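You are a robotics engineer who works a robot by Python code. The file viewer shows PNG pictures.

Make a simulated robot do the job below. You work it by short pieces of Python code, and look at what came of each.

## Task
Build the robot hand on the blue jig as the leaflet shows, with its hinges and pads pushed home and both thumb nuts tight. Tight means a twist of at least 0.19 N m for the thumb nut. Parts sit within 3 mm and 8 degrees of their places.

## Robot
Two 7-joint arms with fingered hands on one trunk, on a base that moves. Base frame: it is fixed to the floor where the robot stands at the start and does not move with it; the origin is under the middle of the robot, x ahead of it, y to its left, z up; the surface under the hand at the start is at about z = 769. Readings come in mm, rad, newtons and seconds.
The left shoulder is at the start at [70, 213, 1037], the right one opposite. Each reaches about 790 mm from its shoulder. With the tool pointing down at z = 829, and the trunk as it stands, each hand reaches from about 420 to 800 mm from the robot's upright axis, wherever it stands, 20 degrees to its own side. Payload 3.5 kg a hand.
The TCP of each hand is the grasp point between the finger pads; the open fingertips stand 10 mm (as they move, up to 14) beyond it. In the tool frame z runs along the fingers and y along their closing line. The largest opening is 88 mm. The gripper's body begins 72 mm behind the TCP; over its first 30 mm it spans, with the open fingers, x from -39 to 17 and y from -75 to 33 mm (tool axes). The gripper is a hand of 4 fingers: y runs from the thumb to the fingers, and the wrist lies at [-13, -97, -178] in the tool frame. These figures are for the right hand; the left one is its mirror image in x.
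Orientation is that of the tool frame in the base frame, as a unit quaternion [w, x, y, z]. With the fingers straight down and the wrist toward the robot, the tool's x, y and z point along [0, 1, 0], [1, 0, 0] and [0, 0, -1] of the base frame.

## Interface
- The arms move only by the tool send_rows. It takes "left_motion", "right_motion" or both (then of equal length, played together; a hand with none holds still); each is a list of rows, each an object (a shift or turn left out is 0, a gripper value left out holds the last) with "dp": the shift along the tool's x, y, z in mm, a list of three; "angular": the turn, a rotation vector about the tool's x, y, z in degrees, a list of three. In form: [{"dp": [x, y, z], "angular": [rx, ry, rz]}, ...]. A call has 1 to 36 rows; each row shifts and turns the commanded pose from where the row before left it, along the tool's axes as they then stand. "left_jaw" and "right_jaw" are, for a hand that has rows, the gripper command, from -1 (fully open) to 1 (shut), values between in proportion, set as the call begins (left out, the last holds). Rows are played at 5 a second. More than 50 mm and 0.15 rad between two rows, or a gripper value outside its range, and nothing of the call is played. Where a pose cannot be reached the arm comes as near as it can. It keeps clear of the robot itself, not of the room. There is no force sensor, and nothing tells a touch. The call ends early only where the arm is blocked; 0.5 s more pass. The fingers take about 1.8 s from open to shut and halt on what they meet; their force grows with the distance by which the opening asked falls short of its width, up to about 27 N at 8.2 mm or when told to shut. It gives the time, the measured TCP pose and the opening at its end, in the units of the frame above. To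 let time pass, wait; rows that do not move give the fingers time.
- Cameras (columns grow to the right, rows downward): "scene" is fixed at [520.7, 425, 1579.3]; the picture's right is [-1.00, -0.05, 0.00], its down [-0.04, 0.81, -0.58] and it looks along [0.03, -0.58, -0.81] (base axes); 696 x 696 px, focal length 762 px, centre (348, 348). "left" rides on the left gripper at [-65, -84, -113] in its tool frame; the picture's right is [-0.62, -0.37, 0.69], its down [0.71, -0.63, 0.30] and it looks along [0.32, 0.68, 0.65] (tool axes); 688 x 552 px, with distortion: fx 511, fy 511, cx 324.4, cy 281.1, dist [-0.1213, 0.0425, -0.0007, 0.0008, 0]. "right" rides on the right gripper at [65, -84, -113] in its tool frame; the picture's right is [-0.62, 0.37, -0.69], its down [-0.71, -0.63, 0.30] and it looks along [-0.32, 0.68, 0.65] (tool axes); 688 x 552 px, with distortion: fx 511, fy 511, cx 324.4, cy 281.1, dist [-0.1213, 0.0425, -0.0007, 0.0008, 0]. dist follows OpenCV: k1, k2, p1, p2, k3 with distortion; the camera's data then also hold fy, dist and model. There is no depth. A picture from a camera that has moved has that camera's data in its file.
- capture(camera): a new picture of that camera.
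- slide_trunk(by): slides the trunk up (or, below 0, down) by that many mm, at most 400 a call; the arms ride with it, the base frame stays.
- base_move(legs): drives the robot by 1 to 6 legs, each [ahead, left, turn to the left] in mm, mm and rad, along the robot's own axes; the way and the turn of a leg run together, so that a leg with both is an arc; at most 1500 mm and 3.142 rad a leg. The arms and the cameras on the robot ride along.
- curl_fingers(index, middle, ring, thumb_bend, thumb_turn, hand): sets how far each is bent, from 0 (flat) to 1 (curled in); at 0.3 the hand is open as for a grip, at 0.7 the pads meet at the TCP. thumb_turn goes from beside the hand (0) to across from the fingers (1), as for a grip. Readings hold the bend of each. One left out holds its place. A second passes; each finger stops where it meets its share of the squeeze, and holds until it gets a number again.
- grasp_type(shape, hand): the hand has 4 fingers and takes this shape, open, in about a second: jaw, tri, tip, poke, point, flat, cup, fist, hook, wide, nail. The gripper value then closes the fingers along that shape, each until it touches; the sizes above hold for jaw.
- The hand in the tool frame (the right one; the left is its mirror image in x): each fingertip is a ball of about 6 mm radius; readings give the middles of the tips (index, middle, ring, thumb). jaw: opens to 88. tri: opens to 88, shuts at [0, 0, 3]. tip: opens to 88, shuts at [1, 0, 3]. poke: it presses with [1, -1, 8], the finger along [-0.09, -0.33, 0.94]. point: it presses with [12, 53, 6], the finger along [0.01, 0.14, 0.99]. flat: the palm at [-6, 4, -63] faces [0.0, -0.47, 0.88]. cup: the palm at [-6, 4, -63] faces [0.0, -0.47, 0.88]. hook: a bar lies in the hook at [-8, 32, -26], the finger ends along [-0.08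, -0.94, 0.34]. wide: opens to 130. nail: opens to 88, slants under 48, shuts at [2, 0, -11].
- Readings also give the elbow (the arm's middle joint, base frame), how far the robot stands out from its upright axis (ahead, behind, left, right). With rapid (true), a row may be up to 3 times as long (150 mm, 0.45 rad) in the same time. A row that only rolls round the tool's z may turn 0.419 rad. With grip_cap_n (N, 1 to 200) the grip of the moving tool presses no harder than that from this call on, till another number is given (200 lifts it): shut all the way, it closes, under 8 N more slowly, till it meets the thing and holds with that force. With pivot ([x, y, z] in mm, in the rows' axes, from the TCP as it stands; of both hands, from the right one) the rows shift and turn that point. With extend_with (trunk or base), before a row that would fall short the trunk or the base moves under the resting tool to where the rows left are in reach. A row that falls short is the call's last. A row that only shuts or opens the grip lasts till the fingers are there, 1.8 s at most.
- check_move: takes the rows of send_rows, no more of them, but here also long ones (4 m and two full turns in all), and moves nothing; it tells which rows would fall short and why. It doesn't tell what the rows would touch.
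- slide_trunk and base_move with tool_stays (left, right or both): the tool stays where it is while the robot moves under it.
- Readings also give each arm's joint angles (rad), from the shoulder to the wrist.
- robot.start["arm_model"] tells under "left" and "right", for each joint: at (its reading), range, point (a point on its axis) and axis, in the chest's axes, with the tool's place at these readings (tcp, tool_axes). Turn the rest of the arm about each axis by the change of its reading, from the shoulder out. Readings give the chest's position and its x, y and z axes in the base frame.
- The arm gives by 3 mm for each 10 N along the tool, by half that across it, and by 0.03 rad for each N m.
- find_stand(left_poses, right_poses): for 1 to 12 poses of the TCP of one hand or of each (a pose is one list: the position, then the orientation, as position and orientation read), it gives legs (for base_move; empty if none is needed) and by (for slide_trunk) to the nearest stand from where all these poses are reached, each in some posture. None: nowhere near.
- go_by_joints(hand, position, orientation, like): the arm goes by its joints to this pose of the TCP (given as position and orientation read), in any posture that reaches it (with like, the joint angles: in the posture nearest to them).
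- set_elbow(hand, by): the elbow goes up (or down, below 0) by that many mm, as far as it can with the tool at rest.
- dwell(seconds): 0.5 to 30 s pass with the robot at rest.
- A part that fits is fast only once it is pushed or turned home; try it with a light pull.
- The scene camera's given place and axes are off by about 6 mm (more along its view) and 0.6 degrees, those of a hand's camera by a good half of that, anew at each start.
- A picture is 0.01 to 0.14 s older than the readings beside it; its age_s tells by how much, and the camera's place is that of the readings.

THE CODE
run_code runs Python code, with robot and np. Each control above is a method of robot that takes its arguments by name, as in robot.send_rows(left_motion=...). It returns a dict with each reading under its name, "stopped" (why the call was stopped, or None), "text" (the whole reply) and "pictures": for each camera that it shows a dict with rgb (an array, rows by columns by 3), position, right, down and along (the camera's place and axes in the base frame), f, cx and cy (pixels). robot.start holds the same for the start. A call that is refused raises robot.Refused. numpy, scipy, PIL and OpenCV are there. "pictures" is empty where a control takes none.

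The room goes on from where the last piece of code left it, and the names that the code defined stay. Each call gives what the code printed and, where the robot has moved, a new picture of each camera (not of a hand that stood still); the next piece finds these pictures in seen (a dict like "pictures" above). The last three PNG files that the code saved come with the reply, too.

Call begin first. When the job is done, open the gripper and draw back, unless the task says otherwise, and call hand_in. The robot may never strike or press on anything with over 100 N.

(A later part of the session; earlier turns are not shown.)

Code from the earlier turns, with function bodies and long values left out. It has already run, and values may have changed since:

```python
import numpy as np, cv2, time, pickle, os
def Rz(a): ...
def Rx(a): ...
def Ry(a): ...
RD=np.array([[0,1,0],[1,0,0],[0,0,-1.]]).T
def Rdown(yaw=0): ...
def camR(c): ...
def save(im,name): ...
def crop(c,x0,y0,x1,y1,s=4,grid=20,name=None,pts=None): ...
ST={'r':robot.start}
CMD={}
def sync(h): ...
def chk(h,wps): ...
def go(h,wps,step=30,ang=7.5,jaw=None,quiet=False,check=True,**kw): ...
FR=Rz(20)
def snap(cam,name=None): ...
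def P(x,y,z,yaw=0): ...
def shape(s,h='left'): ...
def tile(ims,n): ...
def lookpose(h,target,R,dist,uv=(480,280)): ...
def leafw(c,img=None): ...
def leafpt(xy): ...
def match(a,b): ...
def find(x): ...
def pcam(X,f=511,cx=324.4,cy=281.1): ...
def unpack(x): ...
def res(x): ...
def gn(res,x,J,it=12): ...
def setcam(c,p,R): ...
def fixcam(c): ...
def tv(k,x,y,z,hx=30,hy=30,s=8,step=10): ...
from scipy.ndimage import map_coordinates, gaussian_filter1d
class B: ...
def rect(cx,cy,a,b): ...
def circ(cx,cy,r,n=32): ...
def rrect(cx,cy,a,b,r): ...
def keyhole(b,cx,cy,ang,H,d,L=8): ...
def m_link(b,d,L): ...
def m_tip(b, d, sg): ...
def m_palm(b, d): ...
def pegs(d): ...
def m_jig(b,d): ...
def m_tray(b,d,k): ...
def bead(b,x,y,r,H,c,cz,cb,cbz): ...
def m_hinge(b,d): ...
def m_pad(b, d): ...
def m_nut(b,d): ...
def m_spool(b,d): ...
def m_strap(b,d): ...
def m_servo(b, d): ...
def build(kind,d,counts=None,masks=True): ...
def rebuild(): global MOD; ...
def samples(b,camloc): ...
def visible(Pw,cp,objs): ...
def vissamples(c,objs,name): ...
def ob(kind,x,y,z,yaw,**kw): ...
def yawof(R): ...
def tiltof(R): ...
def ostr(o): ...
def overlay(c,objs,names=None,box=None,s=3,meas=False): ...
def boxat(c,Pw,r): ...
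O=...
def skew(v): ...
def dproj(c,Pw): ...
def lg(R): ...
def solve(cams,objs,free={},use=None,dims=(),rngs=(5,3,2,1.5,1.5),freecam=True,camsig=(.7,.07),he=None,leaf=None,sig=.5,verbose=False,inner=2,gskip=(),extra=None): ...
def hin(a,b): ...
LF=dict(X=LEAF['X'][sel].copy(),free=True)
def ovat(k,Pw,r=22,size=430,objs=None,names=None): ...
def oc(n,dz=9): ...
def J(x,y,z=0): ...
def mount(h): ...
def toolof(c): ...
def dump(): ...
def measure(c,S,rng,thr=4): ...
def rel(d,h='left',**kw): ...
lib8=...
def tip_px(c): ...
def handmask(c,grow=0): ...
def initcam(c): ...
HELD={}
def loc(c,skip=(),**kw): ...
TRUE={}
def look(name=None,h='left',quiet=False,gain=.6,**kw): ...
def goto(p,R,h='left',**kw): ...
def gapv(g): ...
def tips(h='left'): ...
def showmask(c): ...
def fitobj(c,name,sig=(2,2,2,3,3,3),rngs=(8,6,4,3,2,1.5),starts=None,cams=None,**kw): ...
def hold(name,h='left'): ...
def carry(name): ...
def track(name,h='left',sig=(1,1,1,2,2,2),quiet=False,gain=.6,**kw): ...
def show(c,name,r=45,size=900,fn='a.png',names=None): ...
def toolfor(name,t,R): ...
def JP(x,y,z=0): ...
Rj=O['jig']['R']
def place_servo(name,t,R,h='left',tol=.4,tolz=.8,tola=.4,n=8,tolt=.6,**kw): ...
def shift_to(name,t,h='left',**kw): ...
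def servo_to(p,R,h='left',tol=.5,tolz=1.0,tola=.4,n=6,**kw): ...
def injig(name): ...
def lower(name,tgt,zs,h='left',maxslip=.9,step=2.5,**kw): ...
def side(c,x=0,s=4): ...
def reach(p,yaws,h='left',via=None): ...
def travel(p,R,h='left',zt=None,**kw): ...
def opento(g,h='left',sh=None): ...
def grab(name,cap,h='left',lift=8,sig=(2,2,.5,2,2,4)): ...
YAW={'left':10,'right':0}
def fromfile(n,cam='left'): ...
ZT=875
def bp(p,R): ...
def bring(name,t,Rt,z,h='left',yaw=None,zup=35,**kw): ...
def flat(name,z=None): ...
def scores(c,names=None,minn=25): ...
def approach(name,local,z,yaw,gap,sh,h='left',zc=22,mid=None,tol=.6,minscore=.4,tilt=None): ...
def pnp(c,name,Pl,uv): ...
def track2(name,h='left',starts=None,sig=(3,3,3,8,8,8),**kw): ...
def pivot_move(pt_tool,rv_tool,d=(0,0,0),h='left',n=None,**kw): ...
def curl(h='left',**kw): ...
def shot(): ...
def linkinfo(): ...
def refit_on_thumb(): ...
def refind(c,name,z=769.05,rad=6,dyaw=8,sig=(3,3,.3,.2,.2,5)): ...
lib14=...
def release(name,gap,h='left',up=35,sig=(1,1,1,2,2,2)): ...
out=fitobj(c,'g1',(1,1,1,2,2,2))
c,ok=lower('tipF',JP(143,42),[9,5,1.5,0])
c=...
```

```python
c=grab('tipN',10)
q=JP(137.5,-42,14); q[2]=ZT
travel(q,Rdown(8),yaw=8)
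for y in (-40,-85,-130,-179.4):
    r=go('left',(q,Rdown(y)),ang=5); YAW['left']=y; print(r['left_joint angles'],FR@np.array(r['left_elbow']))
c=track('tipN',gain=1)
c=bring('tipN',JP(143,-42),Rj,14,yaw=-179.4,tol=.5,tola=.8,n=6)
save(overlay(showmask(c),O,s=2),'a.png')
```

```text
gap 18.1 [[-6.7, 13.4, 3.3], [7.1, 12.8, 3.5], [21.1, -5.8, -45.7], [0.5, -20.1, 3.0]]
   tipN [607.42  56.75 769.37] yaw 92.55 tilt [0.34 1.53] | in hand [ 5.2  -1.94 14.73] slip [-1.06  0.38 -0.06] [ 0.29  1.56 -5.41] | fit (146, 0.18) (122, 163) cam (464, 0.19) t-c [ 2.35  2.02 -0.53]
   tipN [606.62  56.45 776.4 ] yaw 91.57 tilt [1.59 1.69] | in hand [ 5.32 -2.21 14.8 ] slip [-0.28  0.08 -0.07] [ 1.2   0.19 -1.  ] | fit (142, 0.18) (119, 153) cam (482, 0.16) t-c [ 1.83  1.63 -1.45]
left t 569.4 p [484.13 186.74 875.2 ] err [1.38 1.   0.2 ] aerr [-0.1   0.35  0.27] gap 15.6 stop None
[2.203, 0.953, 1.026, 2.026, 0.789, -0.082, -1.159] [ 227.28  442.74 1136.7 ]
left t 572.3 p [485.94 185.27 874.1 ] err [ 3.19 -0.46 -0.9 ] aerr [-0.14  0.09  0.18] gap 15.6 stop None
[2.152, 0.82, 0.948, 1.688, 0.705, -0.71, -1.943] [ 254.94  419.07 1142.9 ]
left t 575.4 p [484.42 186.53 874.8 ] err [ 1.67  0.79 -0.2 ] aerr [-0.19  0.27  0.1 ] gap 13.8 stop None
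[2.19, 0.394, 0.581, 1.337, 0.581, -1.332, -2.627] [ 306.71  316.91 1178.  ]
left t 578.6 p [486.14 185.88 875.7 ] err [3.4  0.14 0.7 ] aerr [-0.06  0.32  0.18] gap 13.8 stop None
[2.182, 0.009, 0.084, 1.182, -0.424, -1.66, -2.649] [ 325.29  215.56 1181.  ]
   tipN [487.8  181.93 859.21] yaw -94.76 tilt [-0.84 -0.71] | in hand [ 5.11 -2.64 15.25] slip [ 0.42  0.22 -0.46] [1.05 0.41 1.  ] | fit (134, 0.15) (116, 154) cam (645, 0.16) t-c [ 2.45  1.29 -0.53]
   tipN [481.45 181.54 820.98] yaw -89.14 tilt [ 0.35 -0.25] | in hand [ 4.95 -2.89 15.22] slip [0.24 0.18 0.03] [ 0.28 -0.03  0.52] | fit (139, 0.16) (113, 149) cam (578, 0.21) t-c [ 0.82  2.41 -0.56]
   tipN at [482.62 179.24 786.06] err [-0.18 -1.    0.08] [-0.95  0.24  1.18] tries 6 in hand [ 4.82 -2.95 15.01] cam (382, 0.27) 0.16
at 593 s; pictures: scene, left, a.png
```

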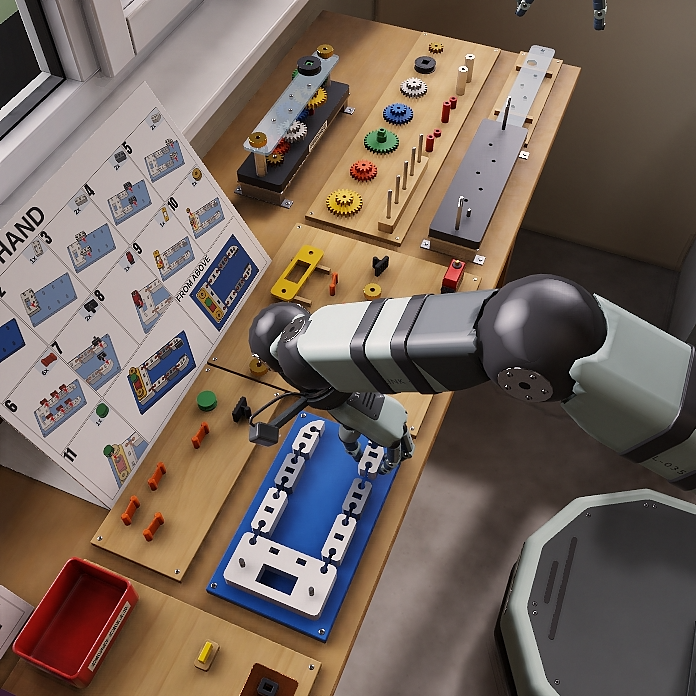

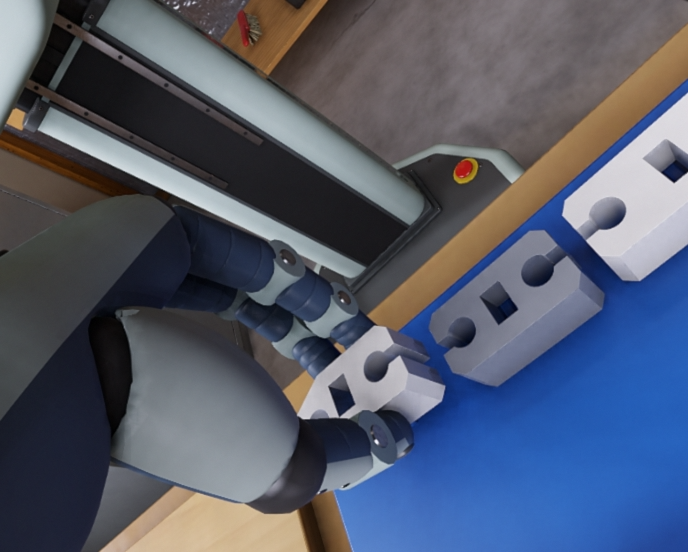

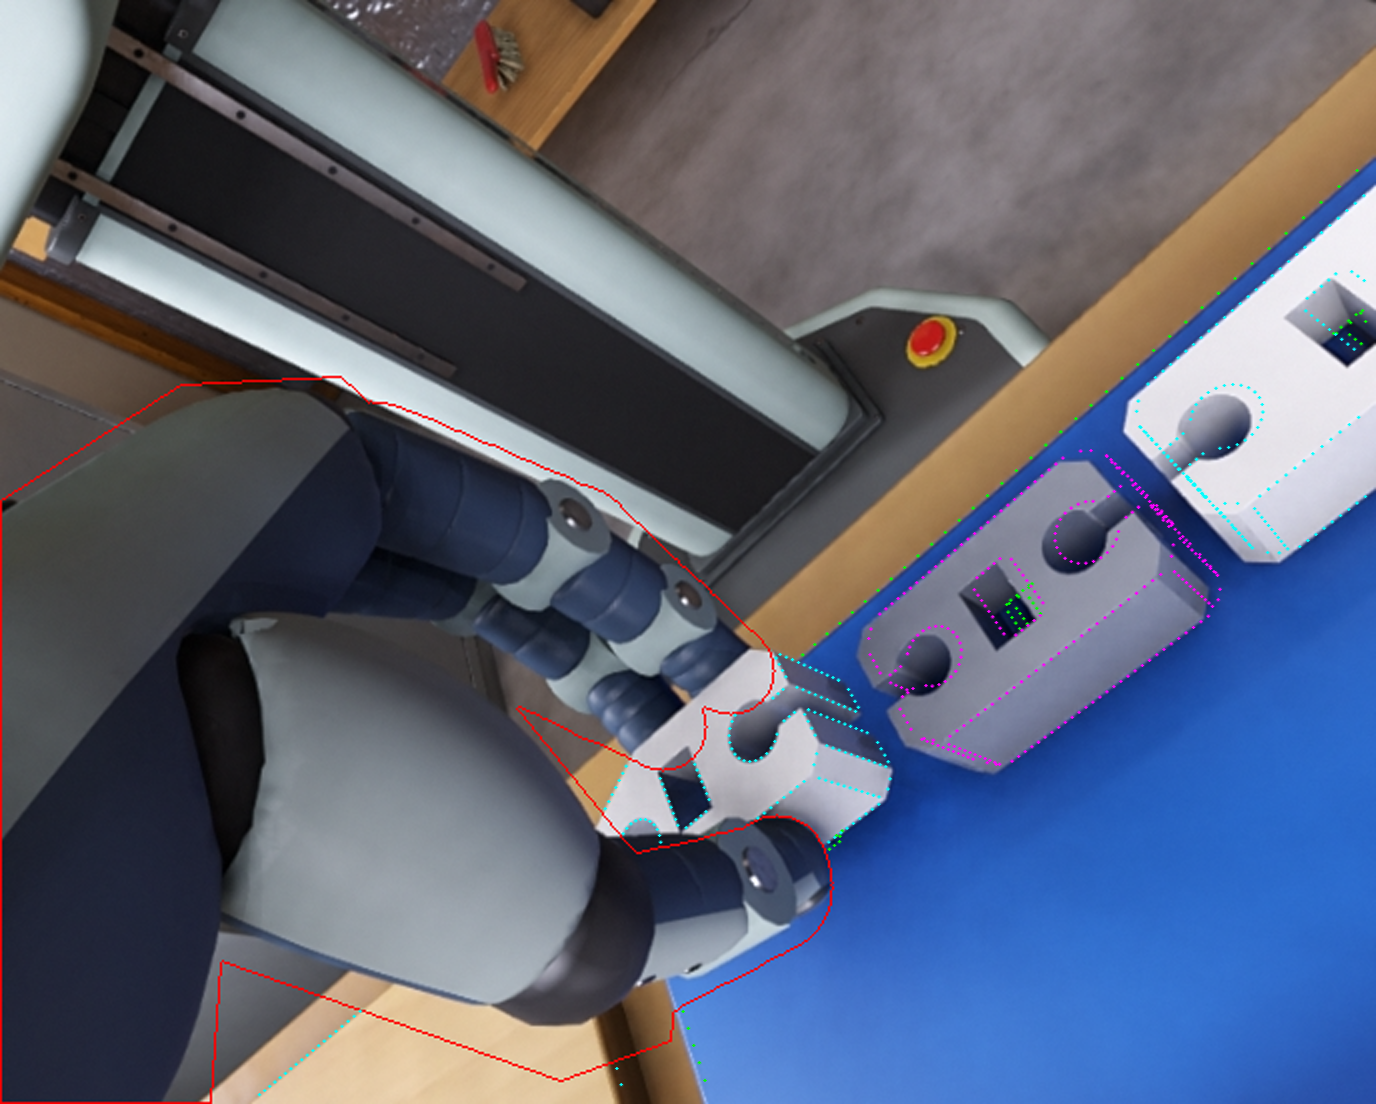

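```python
lib15=r'''
def profiles(c,S,rng):
    if 'fimg' not in c: c['fimg']=cv2.GaussianBlur(c['rgb'].astype(np.float32),(0,0),.55)
    s=np.arange(-rng,rng+.01,.5); pr=[]
    for a in (-1,0,1):
        q=(S['uv'][:,None]+S['n'][:,None]*s[None,:,None]+a*S['tg'][:,None]).astype(np.float32)
        pr.append(cv2.remap(c['fimg'],q[...,0],q[...,1],cv2.INTER_LINEAR,borderMode=cv2.BORDER_REPLICATE))
    g=np.linalg.norm(gaussian_filter1d(sum(pr)/3,1.5,axis=1,order=1,mode='nearest'),axis=2)*2
    gt=np.linalg.norm(gaussian_filter1d((pr[2]-pr[0])/2,1.5,axis=1),axis=2)
    return s,gaussian_filter1d(np.minimum(np.maximum(g-2*gt-1.5,0),20)**.7,1.5,axis=1)
def coarse(c,objs,use,rad=3.2,st=.4,sign=-1,prior=2.5):
    A=[];Gs=[]
    for k in use:
        S=vissamples(c,objs,k)
        if S is None: continue
        s,g=profiles(c,S,20); o=objs[k]; u,Jp=dproj(c,S['Pl']@o['R'].T+o['t']); A.append(sign*np.einsum('ni,nij->nj',S['n'],Jp)); Gs.append(g*o.get('wt',1))
    if not A: return np.zeros(3)
    A=np.vstack(A); Gs=np.vstack(Gs)
    if len(A)>900:
        w=np.linalg.norm(A,axis=1)**2; i=np.random.RandomState(0).choice(len(A),900,replace=False,p=w/w.sum()); A=A[i]; Gs=Gs[i]
    r=np.arange(-rad,rad+.01,st); C=np.stack(np.meshgrid(r,r,r),-1).reshape(-1,3)
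    j=np.clip(np.round((C@A.T+20)*2).astype(int),0,Gs.shape[1]-1); sc=Gs[np.arange(len(A))[None],j].sum(1)*(1-.05*(C**2).sum(1)/prior**2)
    return C[sc.argmax()]
def loc(c,skip=(),**kw):
    objs={k:dict(v) for k,v in O.items() if k not in skip and k not in HELD}; use=list(objs)
    p,R=toolof(c)
    for k,(h,t,Rr) in HELD.items():
        ph,Rh=(p,R) if h==c['cam'] else TRUE[h]; objs[k]=dict(O[k],t=ph+Rh@t,R=Rh@Rr)
    d=coarse(c,objs,use); setcam(c,c['position']+d,camR(c)); c['sig']=(1.2,.07)
    for k,(h,t,Rr) in HELD.items():
        if h==c['cam']: objs[k]['t']=objs[k]['t']+d
    c['out']=solve([c],objs,{},use=use,rngs=(3,2,1.5),**kw); c['coarse']=d; return toolof(c)
'''
exec(lib15); open('/workdir/lib15.py','w').write(lib14+lib15)
t0=time.time(); c=track('tipN',gain=1); print(time.time()-t0,c['coarse'],scores(c),O['tipN']['t']-JP(143,-42,14))
save(overlay(showmask(c),O,s=2),'a.png')
```

```text
tipN [482.58 180.8  786.05] yaw -88.77 tilt [-0.78  0.03] | in hand [ 5.09 -3.01 15.  ] slip [ 0.09 -0.26  0.01] [ 0.18 -0.18 -0.5 ] | fit (147, 0.15) (117, 153) cam (521, 0.23) t-c [ 0.57  1.28 -0.15]
3.957322359085083 [-0.   2.   0.8] {'jig': 0.49, 'g2': 0.8, 'w1': 0.92} [-0.22  0.56  0.07]
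at 595 s; pictures: a.png
```

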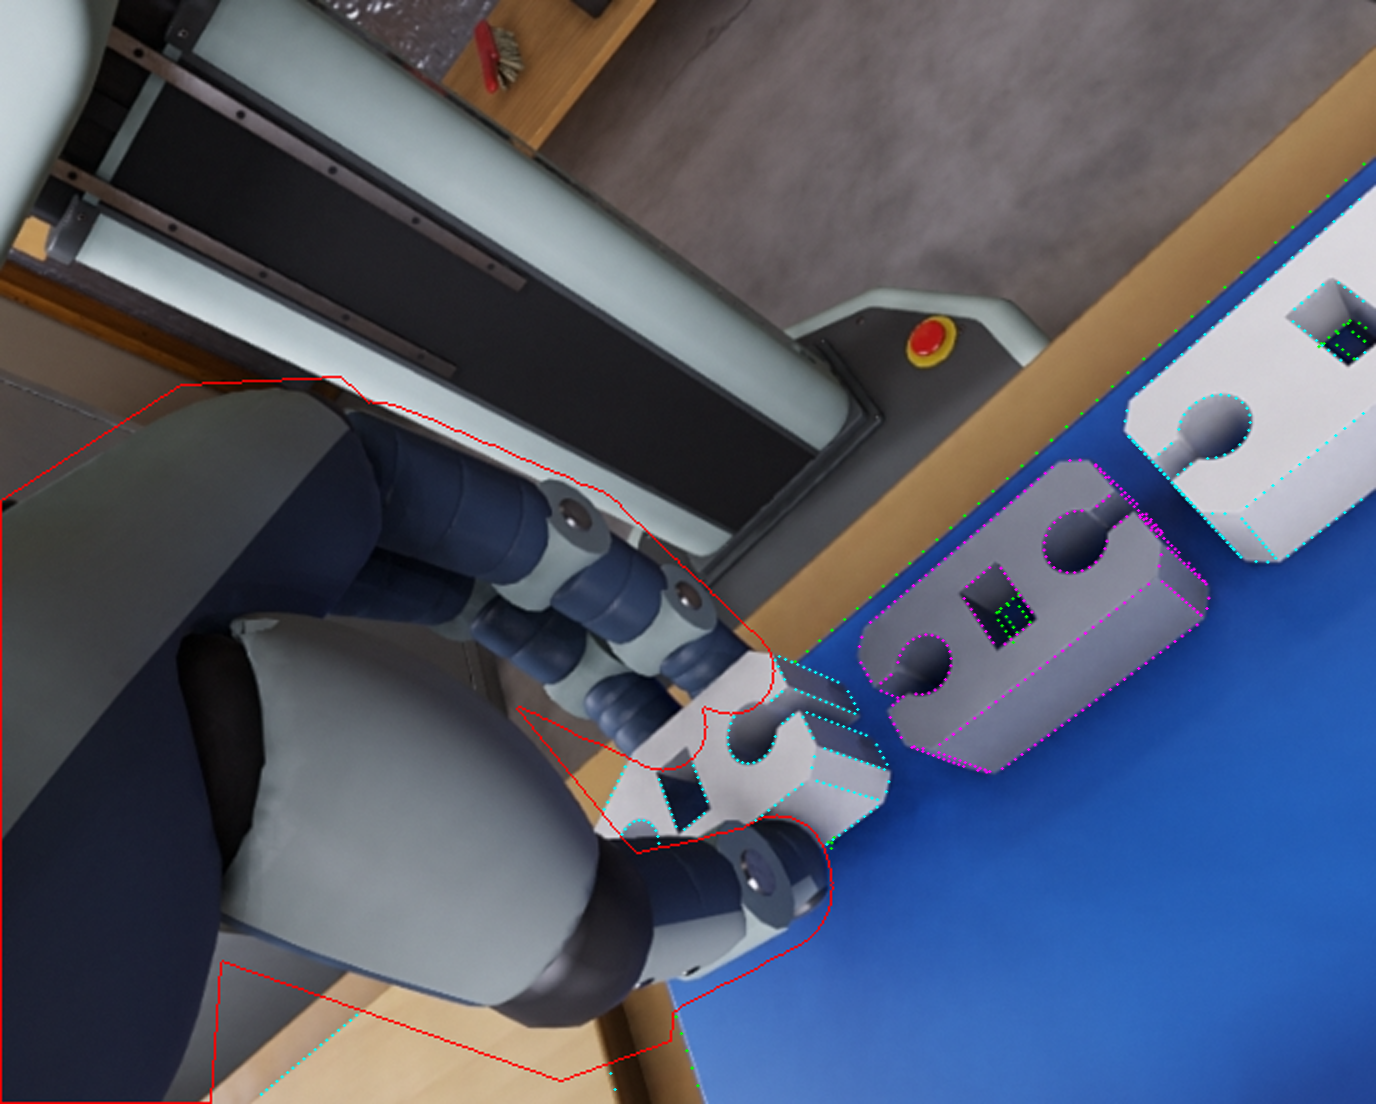

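```python
c=place_servo('tipN',JP(143,-42,14),Rj,tol=.5,tola=1.2,tolt=1.2,n=4)
c,ok=lower('tipN',JP(143,-42),[9,5,1.5,0])
if ok:
    c=release('tipN',32); flat('tipN',O['jig']['t'][2]); dump()
    show(c,'tipN',45,700)
    rel((0,0,ZT-CMD['left'][0][2]),step=12)
    for y in (-130,-85,-40,0): r=go('left',(np.array([490,200,ZT]),Rdown(y)),ang=6,quiet=True); YAW['left']=y
```

```text
tipN at [482.77 180.42 785.56] err [-0.03  0.19 -0.42] [ 0.21 -0.32  0.02] tries 2 in hand [ 5.23 -2.83 14.98] cam (523, 0.23) 0.16
   z 9 part-seat [ 0.01 -0.37  9.27] ang [ 0.23 -0.24] -89.39 slip [-0.    0.04  0.02] [ 0.07  0.01 -0.05] arm [ 0.03 -0.4   0.26]
   z 5 part-seat [0.2  0.21 5.11] ang [-1.31 -0.23] -89.59 slip [ 0.09 -0.3   0.39] [-1.53  0.09 -0.24] arm [ 0.1   0.5  -0.28]
   z 1.5 part-seat [-0.29 -0.06  2.43] ang [-0.79 -0.96] -88.87 slip [ 0.7  -0.15  0.33] [-1.01 -0.55  0.42] arm [-1.03  0.09  0.59]
   z 0 part-seat [-0.3  -0.04  0.89] ang [-0.92 -0.54] -88.94 slip [ 0.66 -0.16  0.38] [-1.16 -0.19  0.4 ] arm [-0.97  0.11  0.5 ]
  released (array([143.13, -42.2 ,  -0.01]), array([0.07, 0.01, 2.37])) (145, 184)
  after rising (array([143.08, -42.19,   0.03]), array([0.06, 0.04, 2.38])) (169, 200)
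at 629 s; pictures: scene, left, a.png
```

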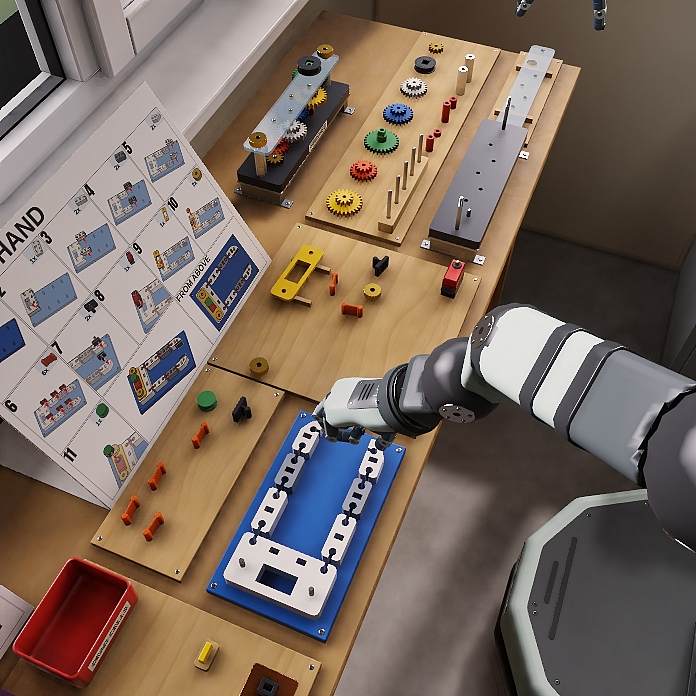

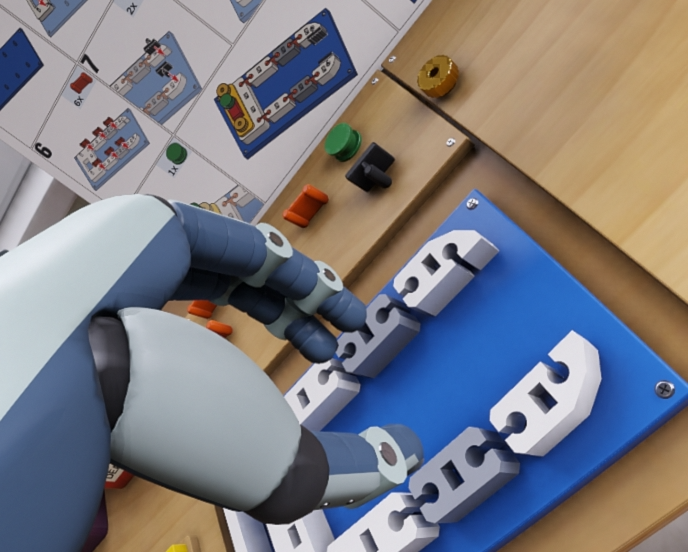

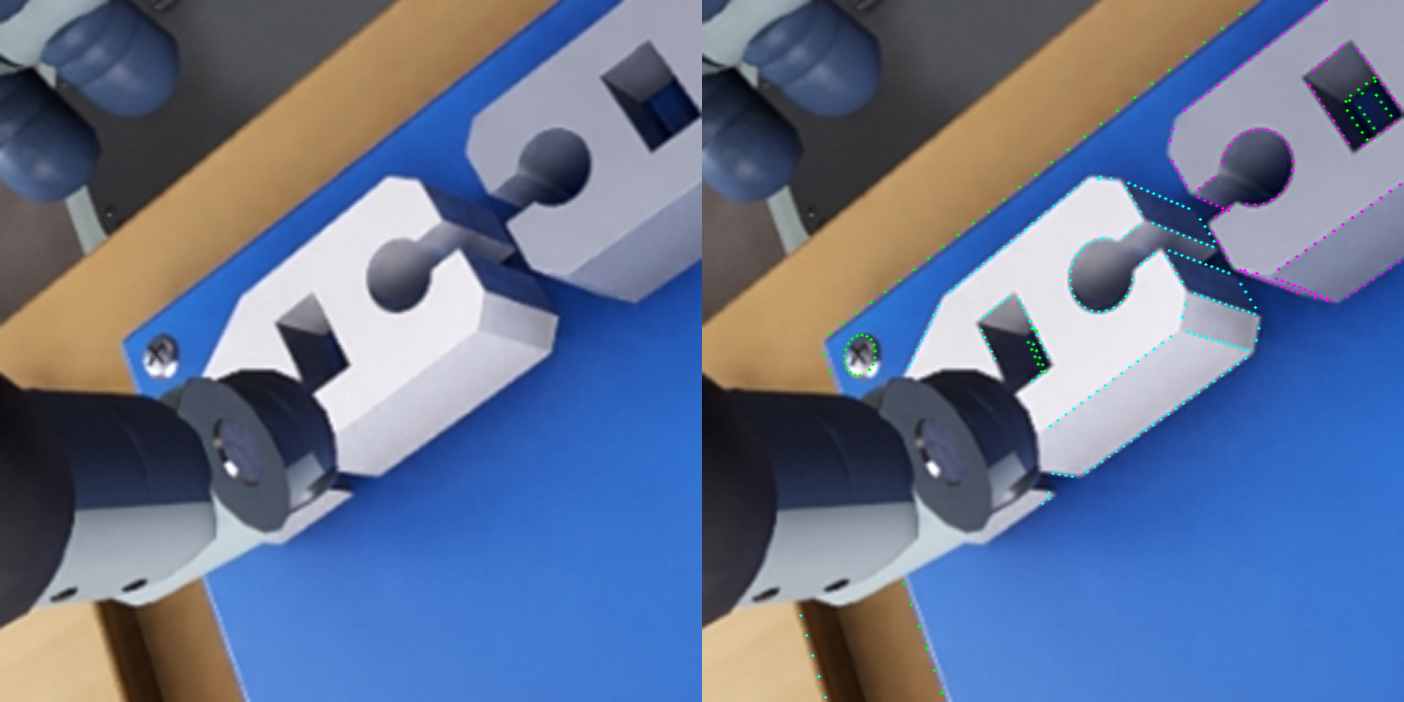

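```python
PARTS=['palm','w1','w2','g1','g2','tipF','tipN']
def survey(vs_,names,sig=(1,1,.3,.3,.3,2),h='left'):
    cs=[]
    for tg,yaw,d in vs_:
        p,R=lookpose(h,tg,Rdown(yaw),d); p[2]=max(p[2],ZS); travel(p,R,h,zt=max(ZS,p[2]),yaw=yaw); cs.append(look(h=h,quiet=True,gain=.8))
    out=solve(cs,O,{k:list(sig) for k in names},rngs=(3,2,1.5,1.5))
    for k in names: print(k,injig(k),out['st'].get(k))
    return cs
ZS=840
opento(16,'left','tip'); print(tips())
cs=survey([((565,210,790),0,200),((565,280,790),0,200),((520,300,790),-50,210),((482,290,790),0,200),((482,210,790),0,200),((520,200,790),-50,210)],PARTS)
def holes(i,row):
    a,b=[('palm','w'),('w','g'),('g','tip')][i]; nm=lambda k:{'palm':'palm','w':'w2' if row>0 else 'w1','g':'g1' if row>0 else 'g2','tip':'tipF' if row>0 else 'tipN'}[k]
    xs=[(1,23),(59,81),(107,129)][i]; out=[]
    for k,x in zip((nm(a),nm(b)),xs):
        o=O[k]; nom=JP(x,42*row); loc_={'palm':[(1,42),(1,-42)],'white':[(18.02,0),(-18.02,0)],'grey':[(12.98,0),(-12.98,0)],'tipF':[(-14,0)],'tipN':[(-14,0)]}[o['kind']]
        c_=[o['t']+Rz(yawof(o['R']))@np.array([u,v,0]) for u,v in loc_]; out.append(min(c_,key=lambda q:np.linalg.norm(q-nom)))
    return out
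for row in (1,-1):
    for i in range(3):
        a,b=holes(i,row); print(row,i,Rj.T@(a-O['jig']['t']),Rj.T@(b-O['jig']['t']),np.linalg.norm((a-b)[:2]).round(2))
Xl=LF['X']; A_=np.c_[np.ones(len(Xl)),Xl[:,1],Xl[:,2]-769]; cf=np.linalg.lstsq(A_,Xl[:,0],rcond=None)[0]; print('leaflet x=',cf)
save(overlay(cs[4],O,s=2),'a.png')
```

```text
[[ -0.9  11.    1.8]
 [  6.8  -3.1 -40.2]
 [ 21.2  -5.9 -47. ]
 [  0.3 -13.3   2. ]]
palm (array([-0.08, -0.04,  0.2 ]), array([ 0.02, -0.06,  0.23])) (1586, 0.1)
w1 (array([ 41.21, -42.31,   0.18]), array([-0.14, -0.02,  0.11])) (1011, 0.1)
w2 (array([40.83, 42.07,  0.22]), array([ -0.02,   0.09, 179.93])) (1304, 0.09)
g1 (array([93.94, 41.78,  0.16]), array([   0.08,   -0.26, -179.61])) (1577, 0.1)
g2 (array([ 93.87, -42.31,   0.15]), array([ -0.02,   0.21, 179.98])) (1158, 0.11)
tipF (array([142.93,  41.77,   0.14]), array([-0.09, -0.06, -0.09])) (1280, 0.1)
tipN (array([143.17, -42.21,   0.15]), array([-0.18, -0.14,  2.28])) (714, 0.12)
1 0 [ 0.75 41.96  0.2 ] [22.81 42.09  0.22] 22.06
1 1 [58.85 42.05  0.21] [80.96 41.69  0.16] 22.11
1 2 [106.92  41.87   0.16] [128.93  41.79   0.14] 22.01
-1 0 [  1.09 -42.04   0.2 ] [ 23.19 -42.35   0.18] 22.1
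-1 1 [ 59.23 -42.28   0.18] [ 80.89 -42.3    0.15] 21.66
-1 2 [106.85 -42.31   0.15] [129.18 -42.77   0.15] 22.33
leaflet x= [744.    -0.01   0.58]
at 660 s; pictures: scene, left, a.png
```

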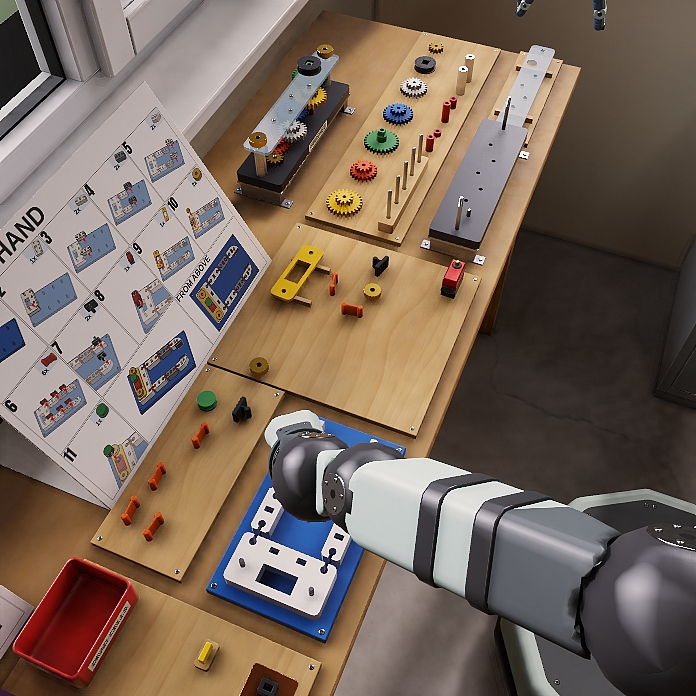

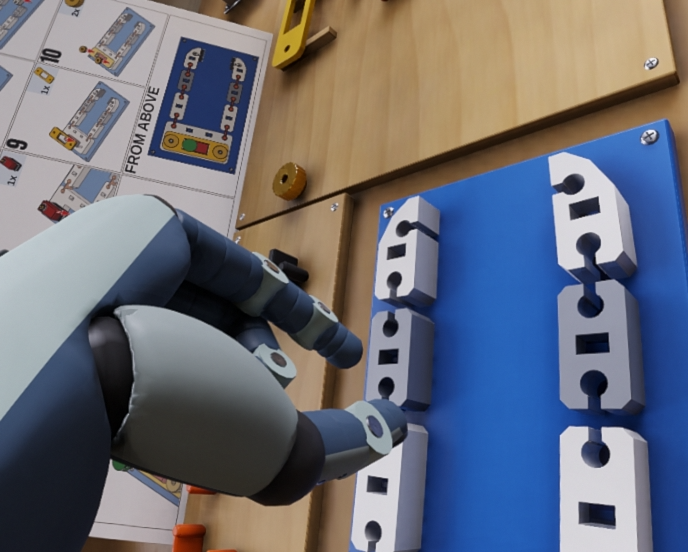

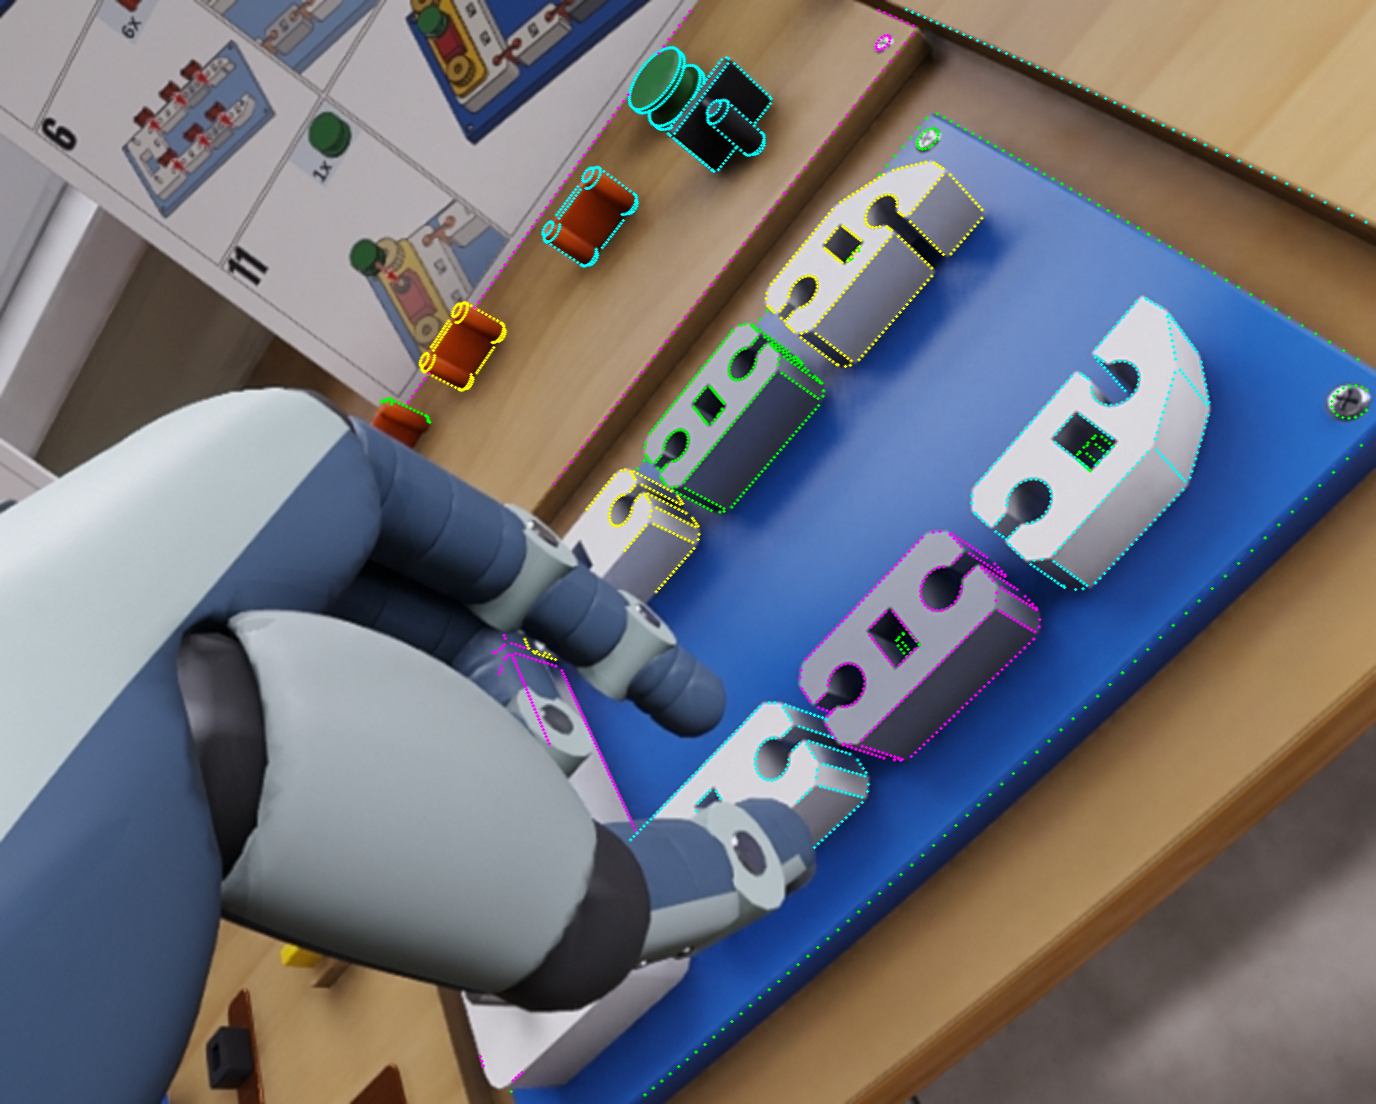

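```python
for k in PARTS: flat(k,O['jig']['t'][2]+.15)
dump()
ms=[]
for g in (8,3,8,3,7,2):
    opento(g); T=tips(); ms.append(np.r_[T[0],T[3]]); print(g,ST['r']['left_finger_gap'],T[0],T[3])
print(np.mean(ms,0))
mid=(np.mean(ms,0)[:3]+np.mean(ms,0)[3:])/2; print(mid)
c=approach('h4',(0,0),786.8,yawof(O['h4']['R'])+90,15,'tip',mid=mid,tol=.45,zc=16)
show(c,'h4',30,700)
```

```text
8 6.1 [-1.5 10.   4.6] [ -0.3 -10.7   2.1]
3 1.9 [-0.6  7.7  3.6] [-0.1 -8.   3.2]
8 4.9 [-1.5  9.9  4.7] [ 0.1 -9.4  3. ]
3 1.7 [0.  8.7 3.9] [-0.3 -8.8  3.4]
7 4.8 [-0.9  9.   4.4] [ -0.2 -10.3   3.9]
2 4.9 [-0.8  3.9  2.1] [-0.4 -5.8  1.2]
[-0.88  8.2   3.88 -0.2  -8.83  2.8 ]
[-0.54 -0.32  3.34]
  tips [[-1.1, 13.4, 2.3], [6.7, -3.1, -39.4], [21.3, -5.6, -47.3], [0.5, -13.3, 2.9]] gap 16.0
  scores {'h4': 0.53, 'h2': 0.62, 'p1': 0.59, 'spool': 0.73, 'trayA': 0.82, 'trayB': 0.88}
  at [688.91 225.79 802.78] err [ 0.25 -0.33 -0.02] [ 0.18 -0.2  -0.11] tries 2 n (542, 0.35)
  at [688.17 225.52 786.79] err [-0.48 -0.59 -0.01] [ 0.15 -0.18 -0.13] tries 6 n (571, 0.36)
at 691 s; pictures: scene, left, a.png
```

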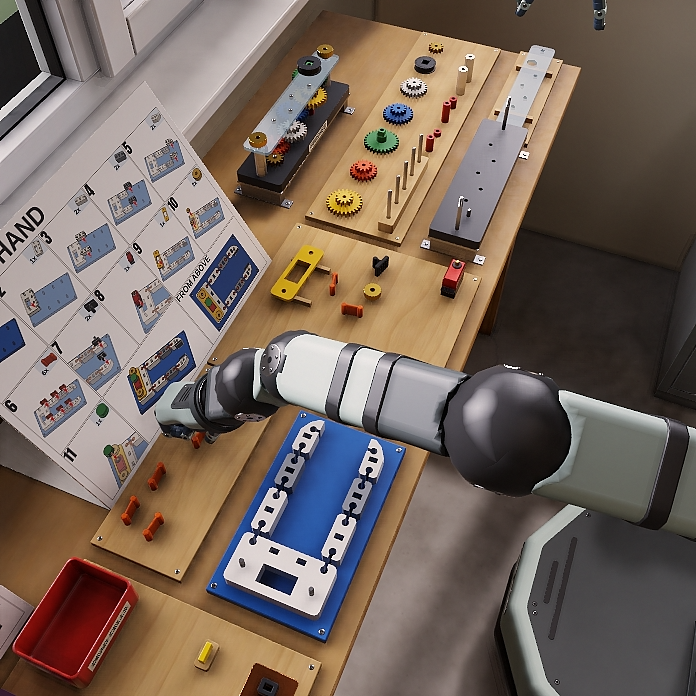

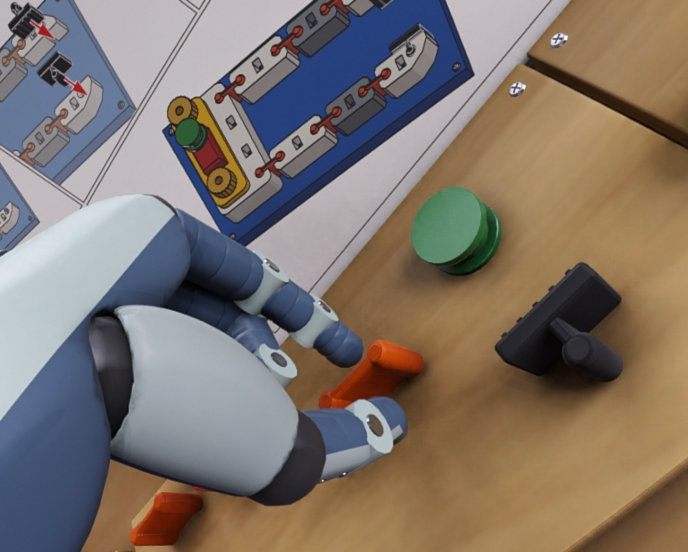

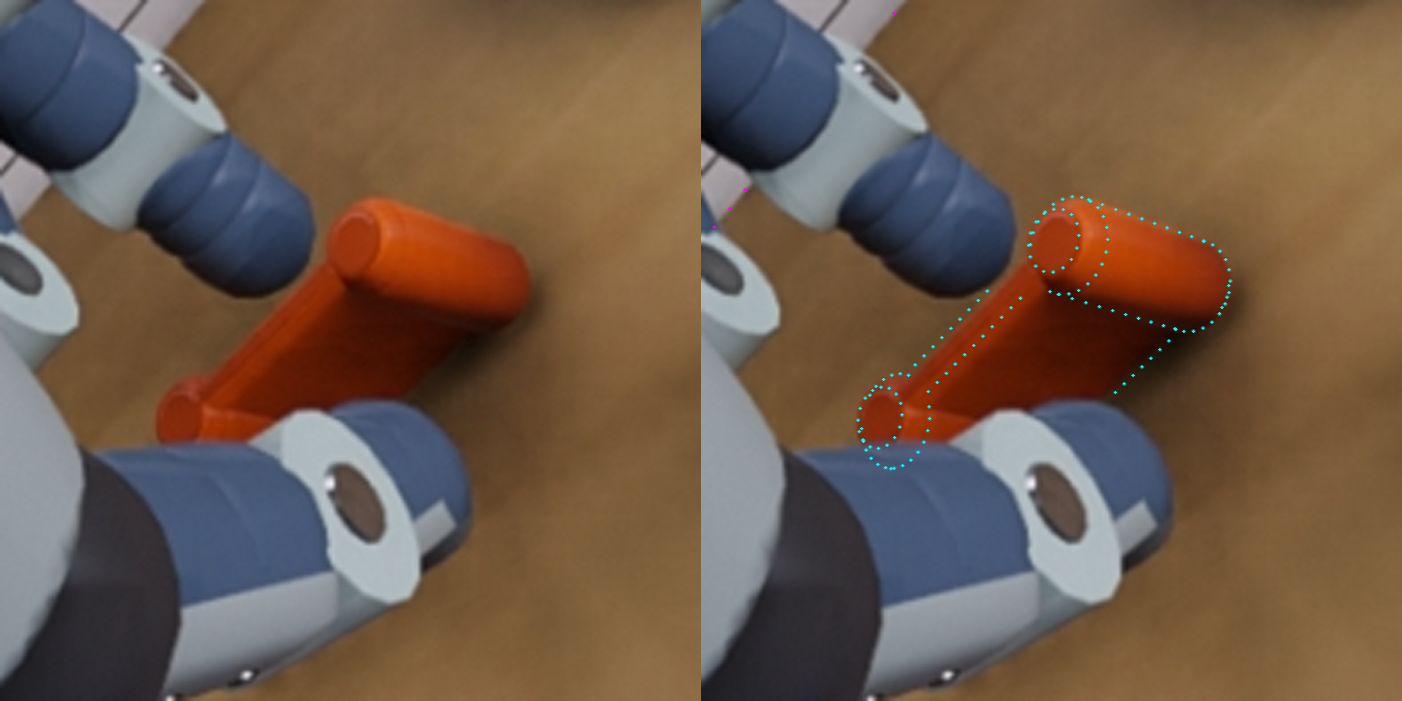

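```python
lib8=lib8.replace("cap(f((315,470)),ip,42,33)","cap(f((305,445+(uv[3][1]-418)*.3)),ip,42,33); cap(f((315,475)),ip,42,33)")
src=lib8[lib8.index('def handmask'):lib8.index('def initcam')]; exec(src)
c=grab('h4',8,lift=6,sig=(2,2,.5,5,5,5))
b=boxat(c,O['h4']['t']+[0,0,9],28); s=700/(b[2]-b[0]); save(np.hstack([crop(c,*b,s,grid=0),overlay(showmask(c),O,['h4'],b,s)]),'a.png')
```

```text
gap 0.1 [[-1.7, 3.9, 2.8], [7.6, -3.0, -44.8], [21.4, -5.9, -50.3], [-0.3, -6.5, 2.2]]
   h4 [686.76 225.63 768.75] yaw -91.90 tilt [-0.51 -1.27] | in hand [ 0.1  -1.42 18.01] slip [-1.52  0.11 -0.08] [-0.52 -1.31 -1.09] | fit (30, 0.53) (13, 62) cam (503, 0.37) t-c [ 1.29  0.23 -1.05]
   h4 [686.62 225.59 774.87] yaw -91.66 tilt [-0.79 -0.27] | in hand [-0.17 -1.55 18.09] slip [-0.14 -0.26 -0.09] [-0.27  1.04  0.18] | fit (32, 0.47) (15, 64) cam (495, 0.36) t-c [ 1.27  0.45 -0.83]
at 698 s; pictures: scene, left, a.png
```

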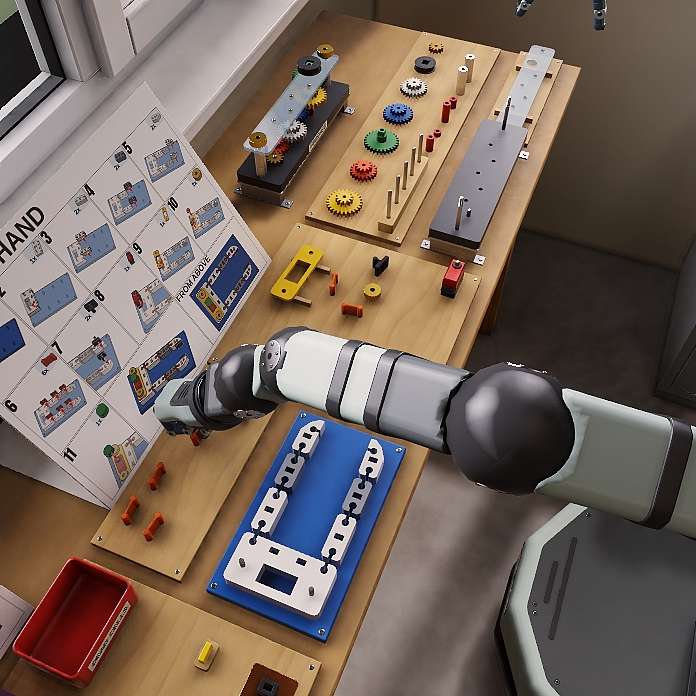

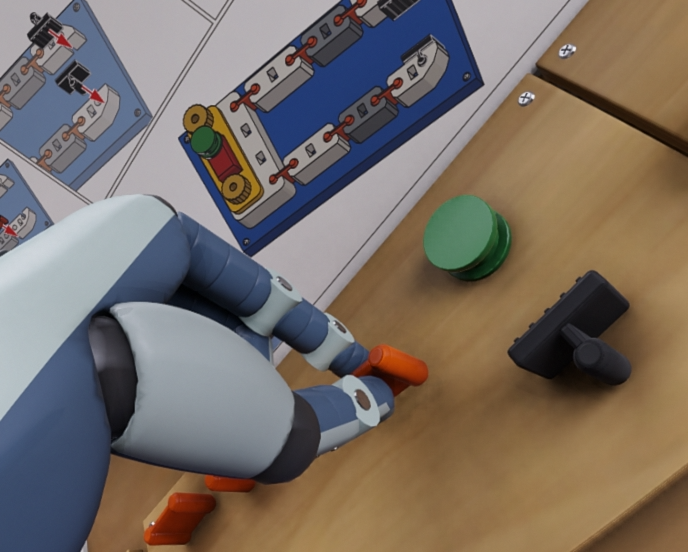

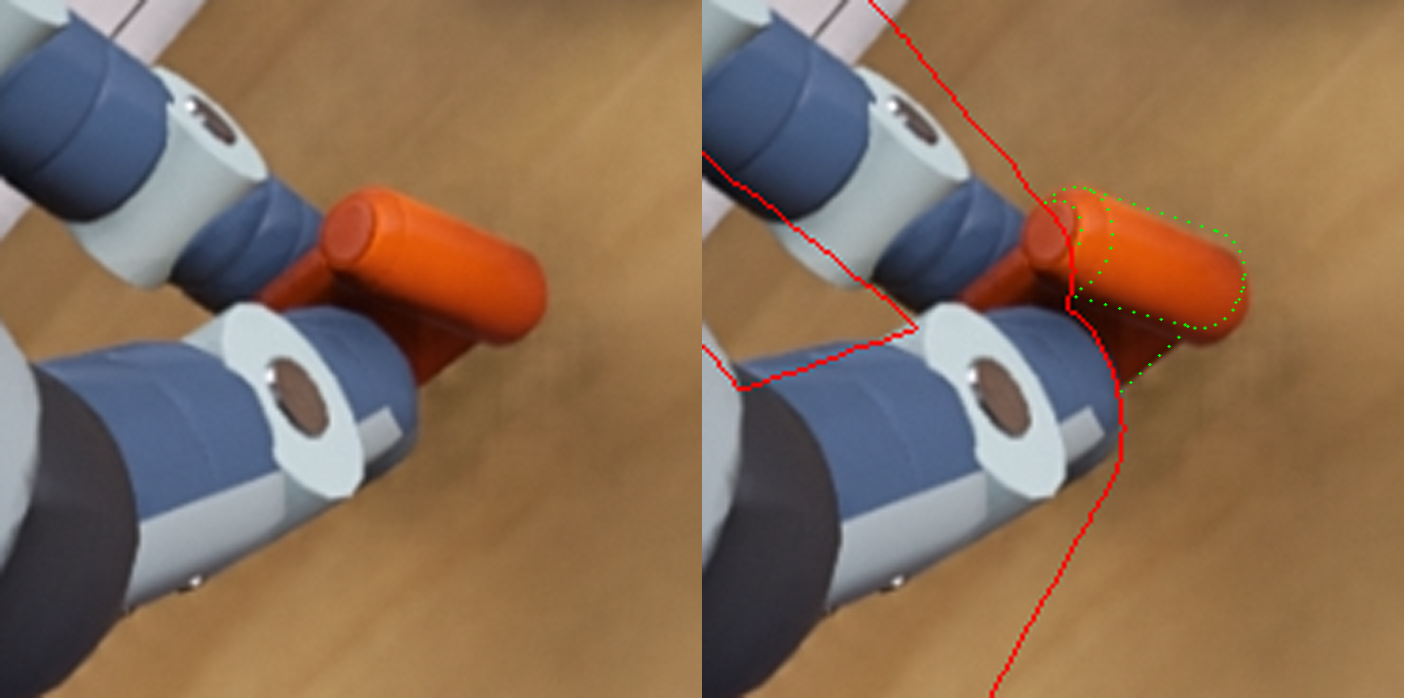

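```python
travel([600,330,ZT],Rdown(0),yaw=0); c=look(gain=1)
shape('fist','right'); sync('right'); print(CMD['right'][0],yawof(CMD['right'][1]@RD.T))
lib8=lib8.replace("655-p[0] if fl else p[0]","650-p[0] if fl else p[0]").replace("(12*0 if fl else 0)","(10 if fl else 0)"); exec(lib8[lib8.index('def handmask'):lib8.index('def initcam')])
RV=[]
for tg,yaw,tx,ty,d in [((600,-60,769),0,0,0,290),((600,-60,769),40,0,0,270),((620,40,769),20,-15,-10,300),((560,120,769),60,0,0,270),((540,160,780),45,-20,0,270),((640,0,769),-15,15,10,290),((600,-20,769),80,0,0,270),((560,160,780),75,-15,-15,300)]:
    R=Rz(yaw)@Rx(tx)@Ry(ty)@RD; w=lookpose('right',tg,R,d,uv=(190,260)); t=chk('right',[w]); print(w[0],t[:120].split('\n')[0])
    if not t.startswith('every') or w[0][2]<872: continue
    go('right',w,check=False,quiet=True); cr=snap('right'); cr['mask']=handmask(cr); RV.append(cr)
save(tile([cv2.resize(showmask(cr)['rgb'],None,fx=.75,fy=.75) for cr in RV],3),'a.png')
```

```text
true [600.52 331.55 873.12] true-cmd [ 1.84  1.97 -2.79 -0.12  0.11  0.1 ] n (1168, 0.17) sd 0.16
[ 455.53 -370.33 1049.9 ] 1.195226047128421
[512.84 -88.28 887.2 ] every row is in reach
[ 562.08 -132.04  871.26] every row is in reach
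[512.65   2.93 880.41] every row is in reach
[549.01  39.33 871.26] every row is in reach
[482.46 110.97 886.63] every row is in reach
[561.03 -42.37 888.74] every row is in reach
[617.26 -99.56 871.26] every row is in reach
[529.04  41.42 881.45] every row is in reach
at 719 s; pictures: scene, right, left, a.png
```

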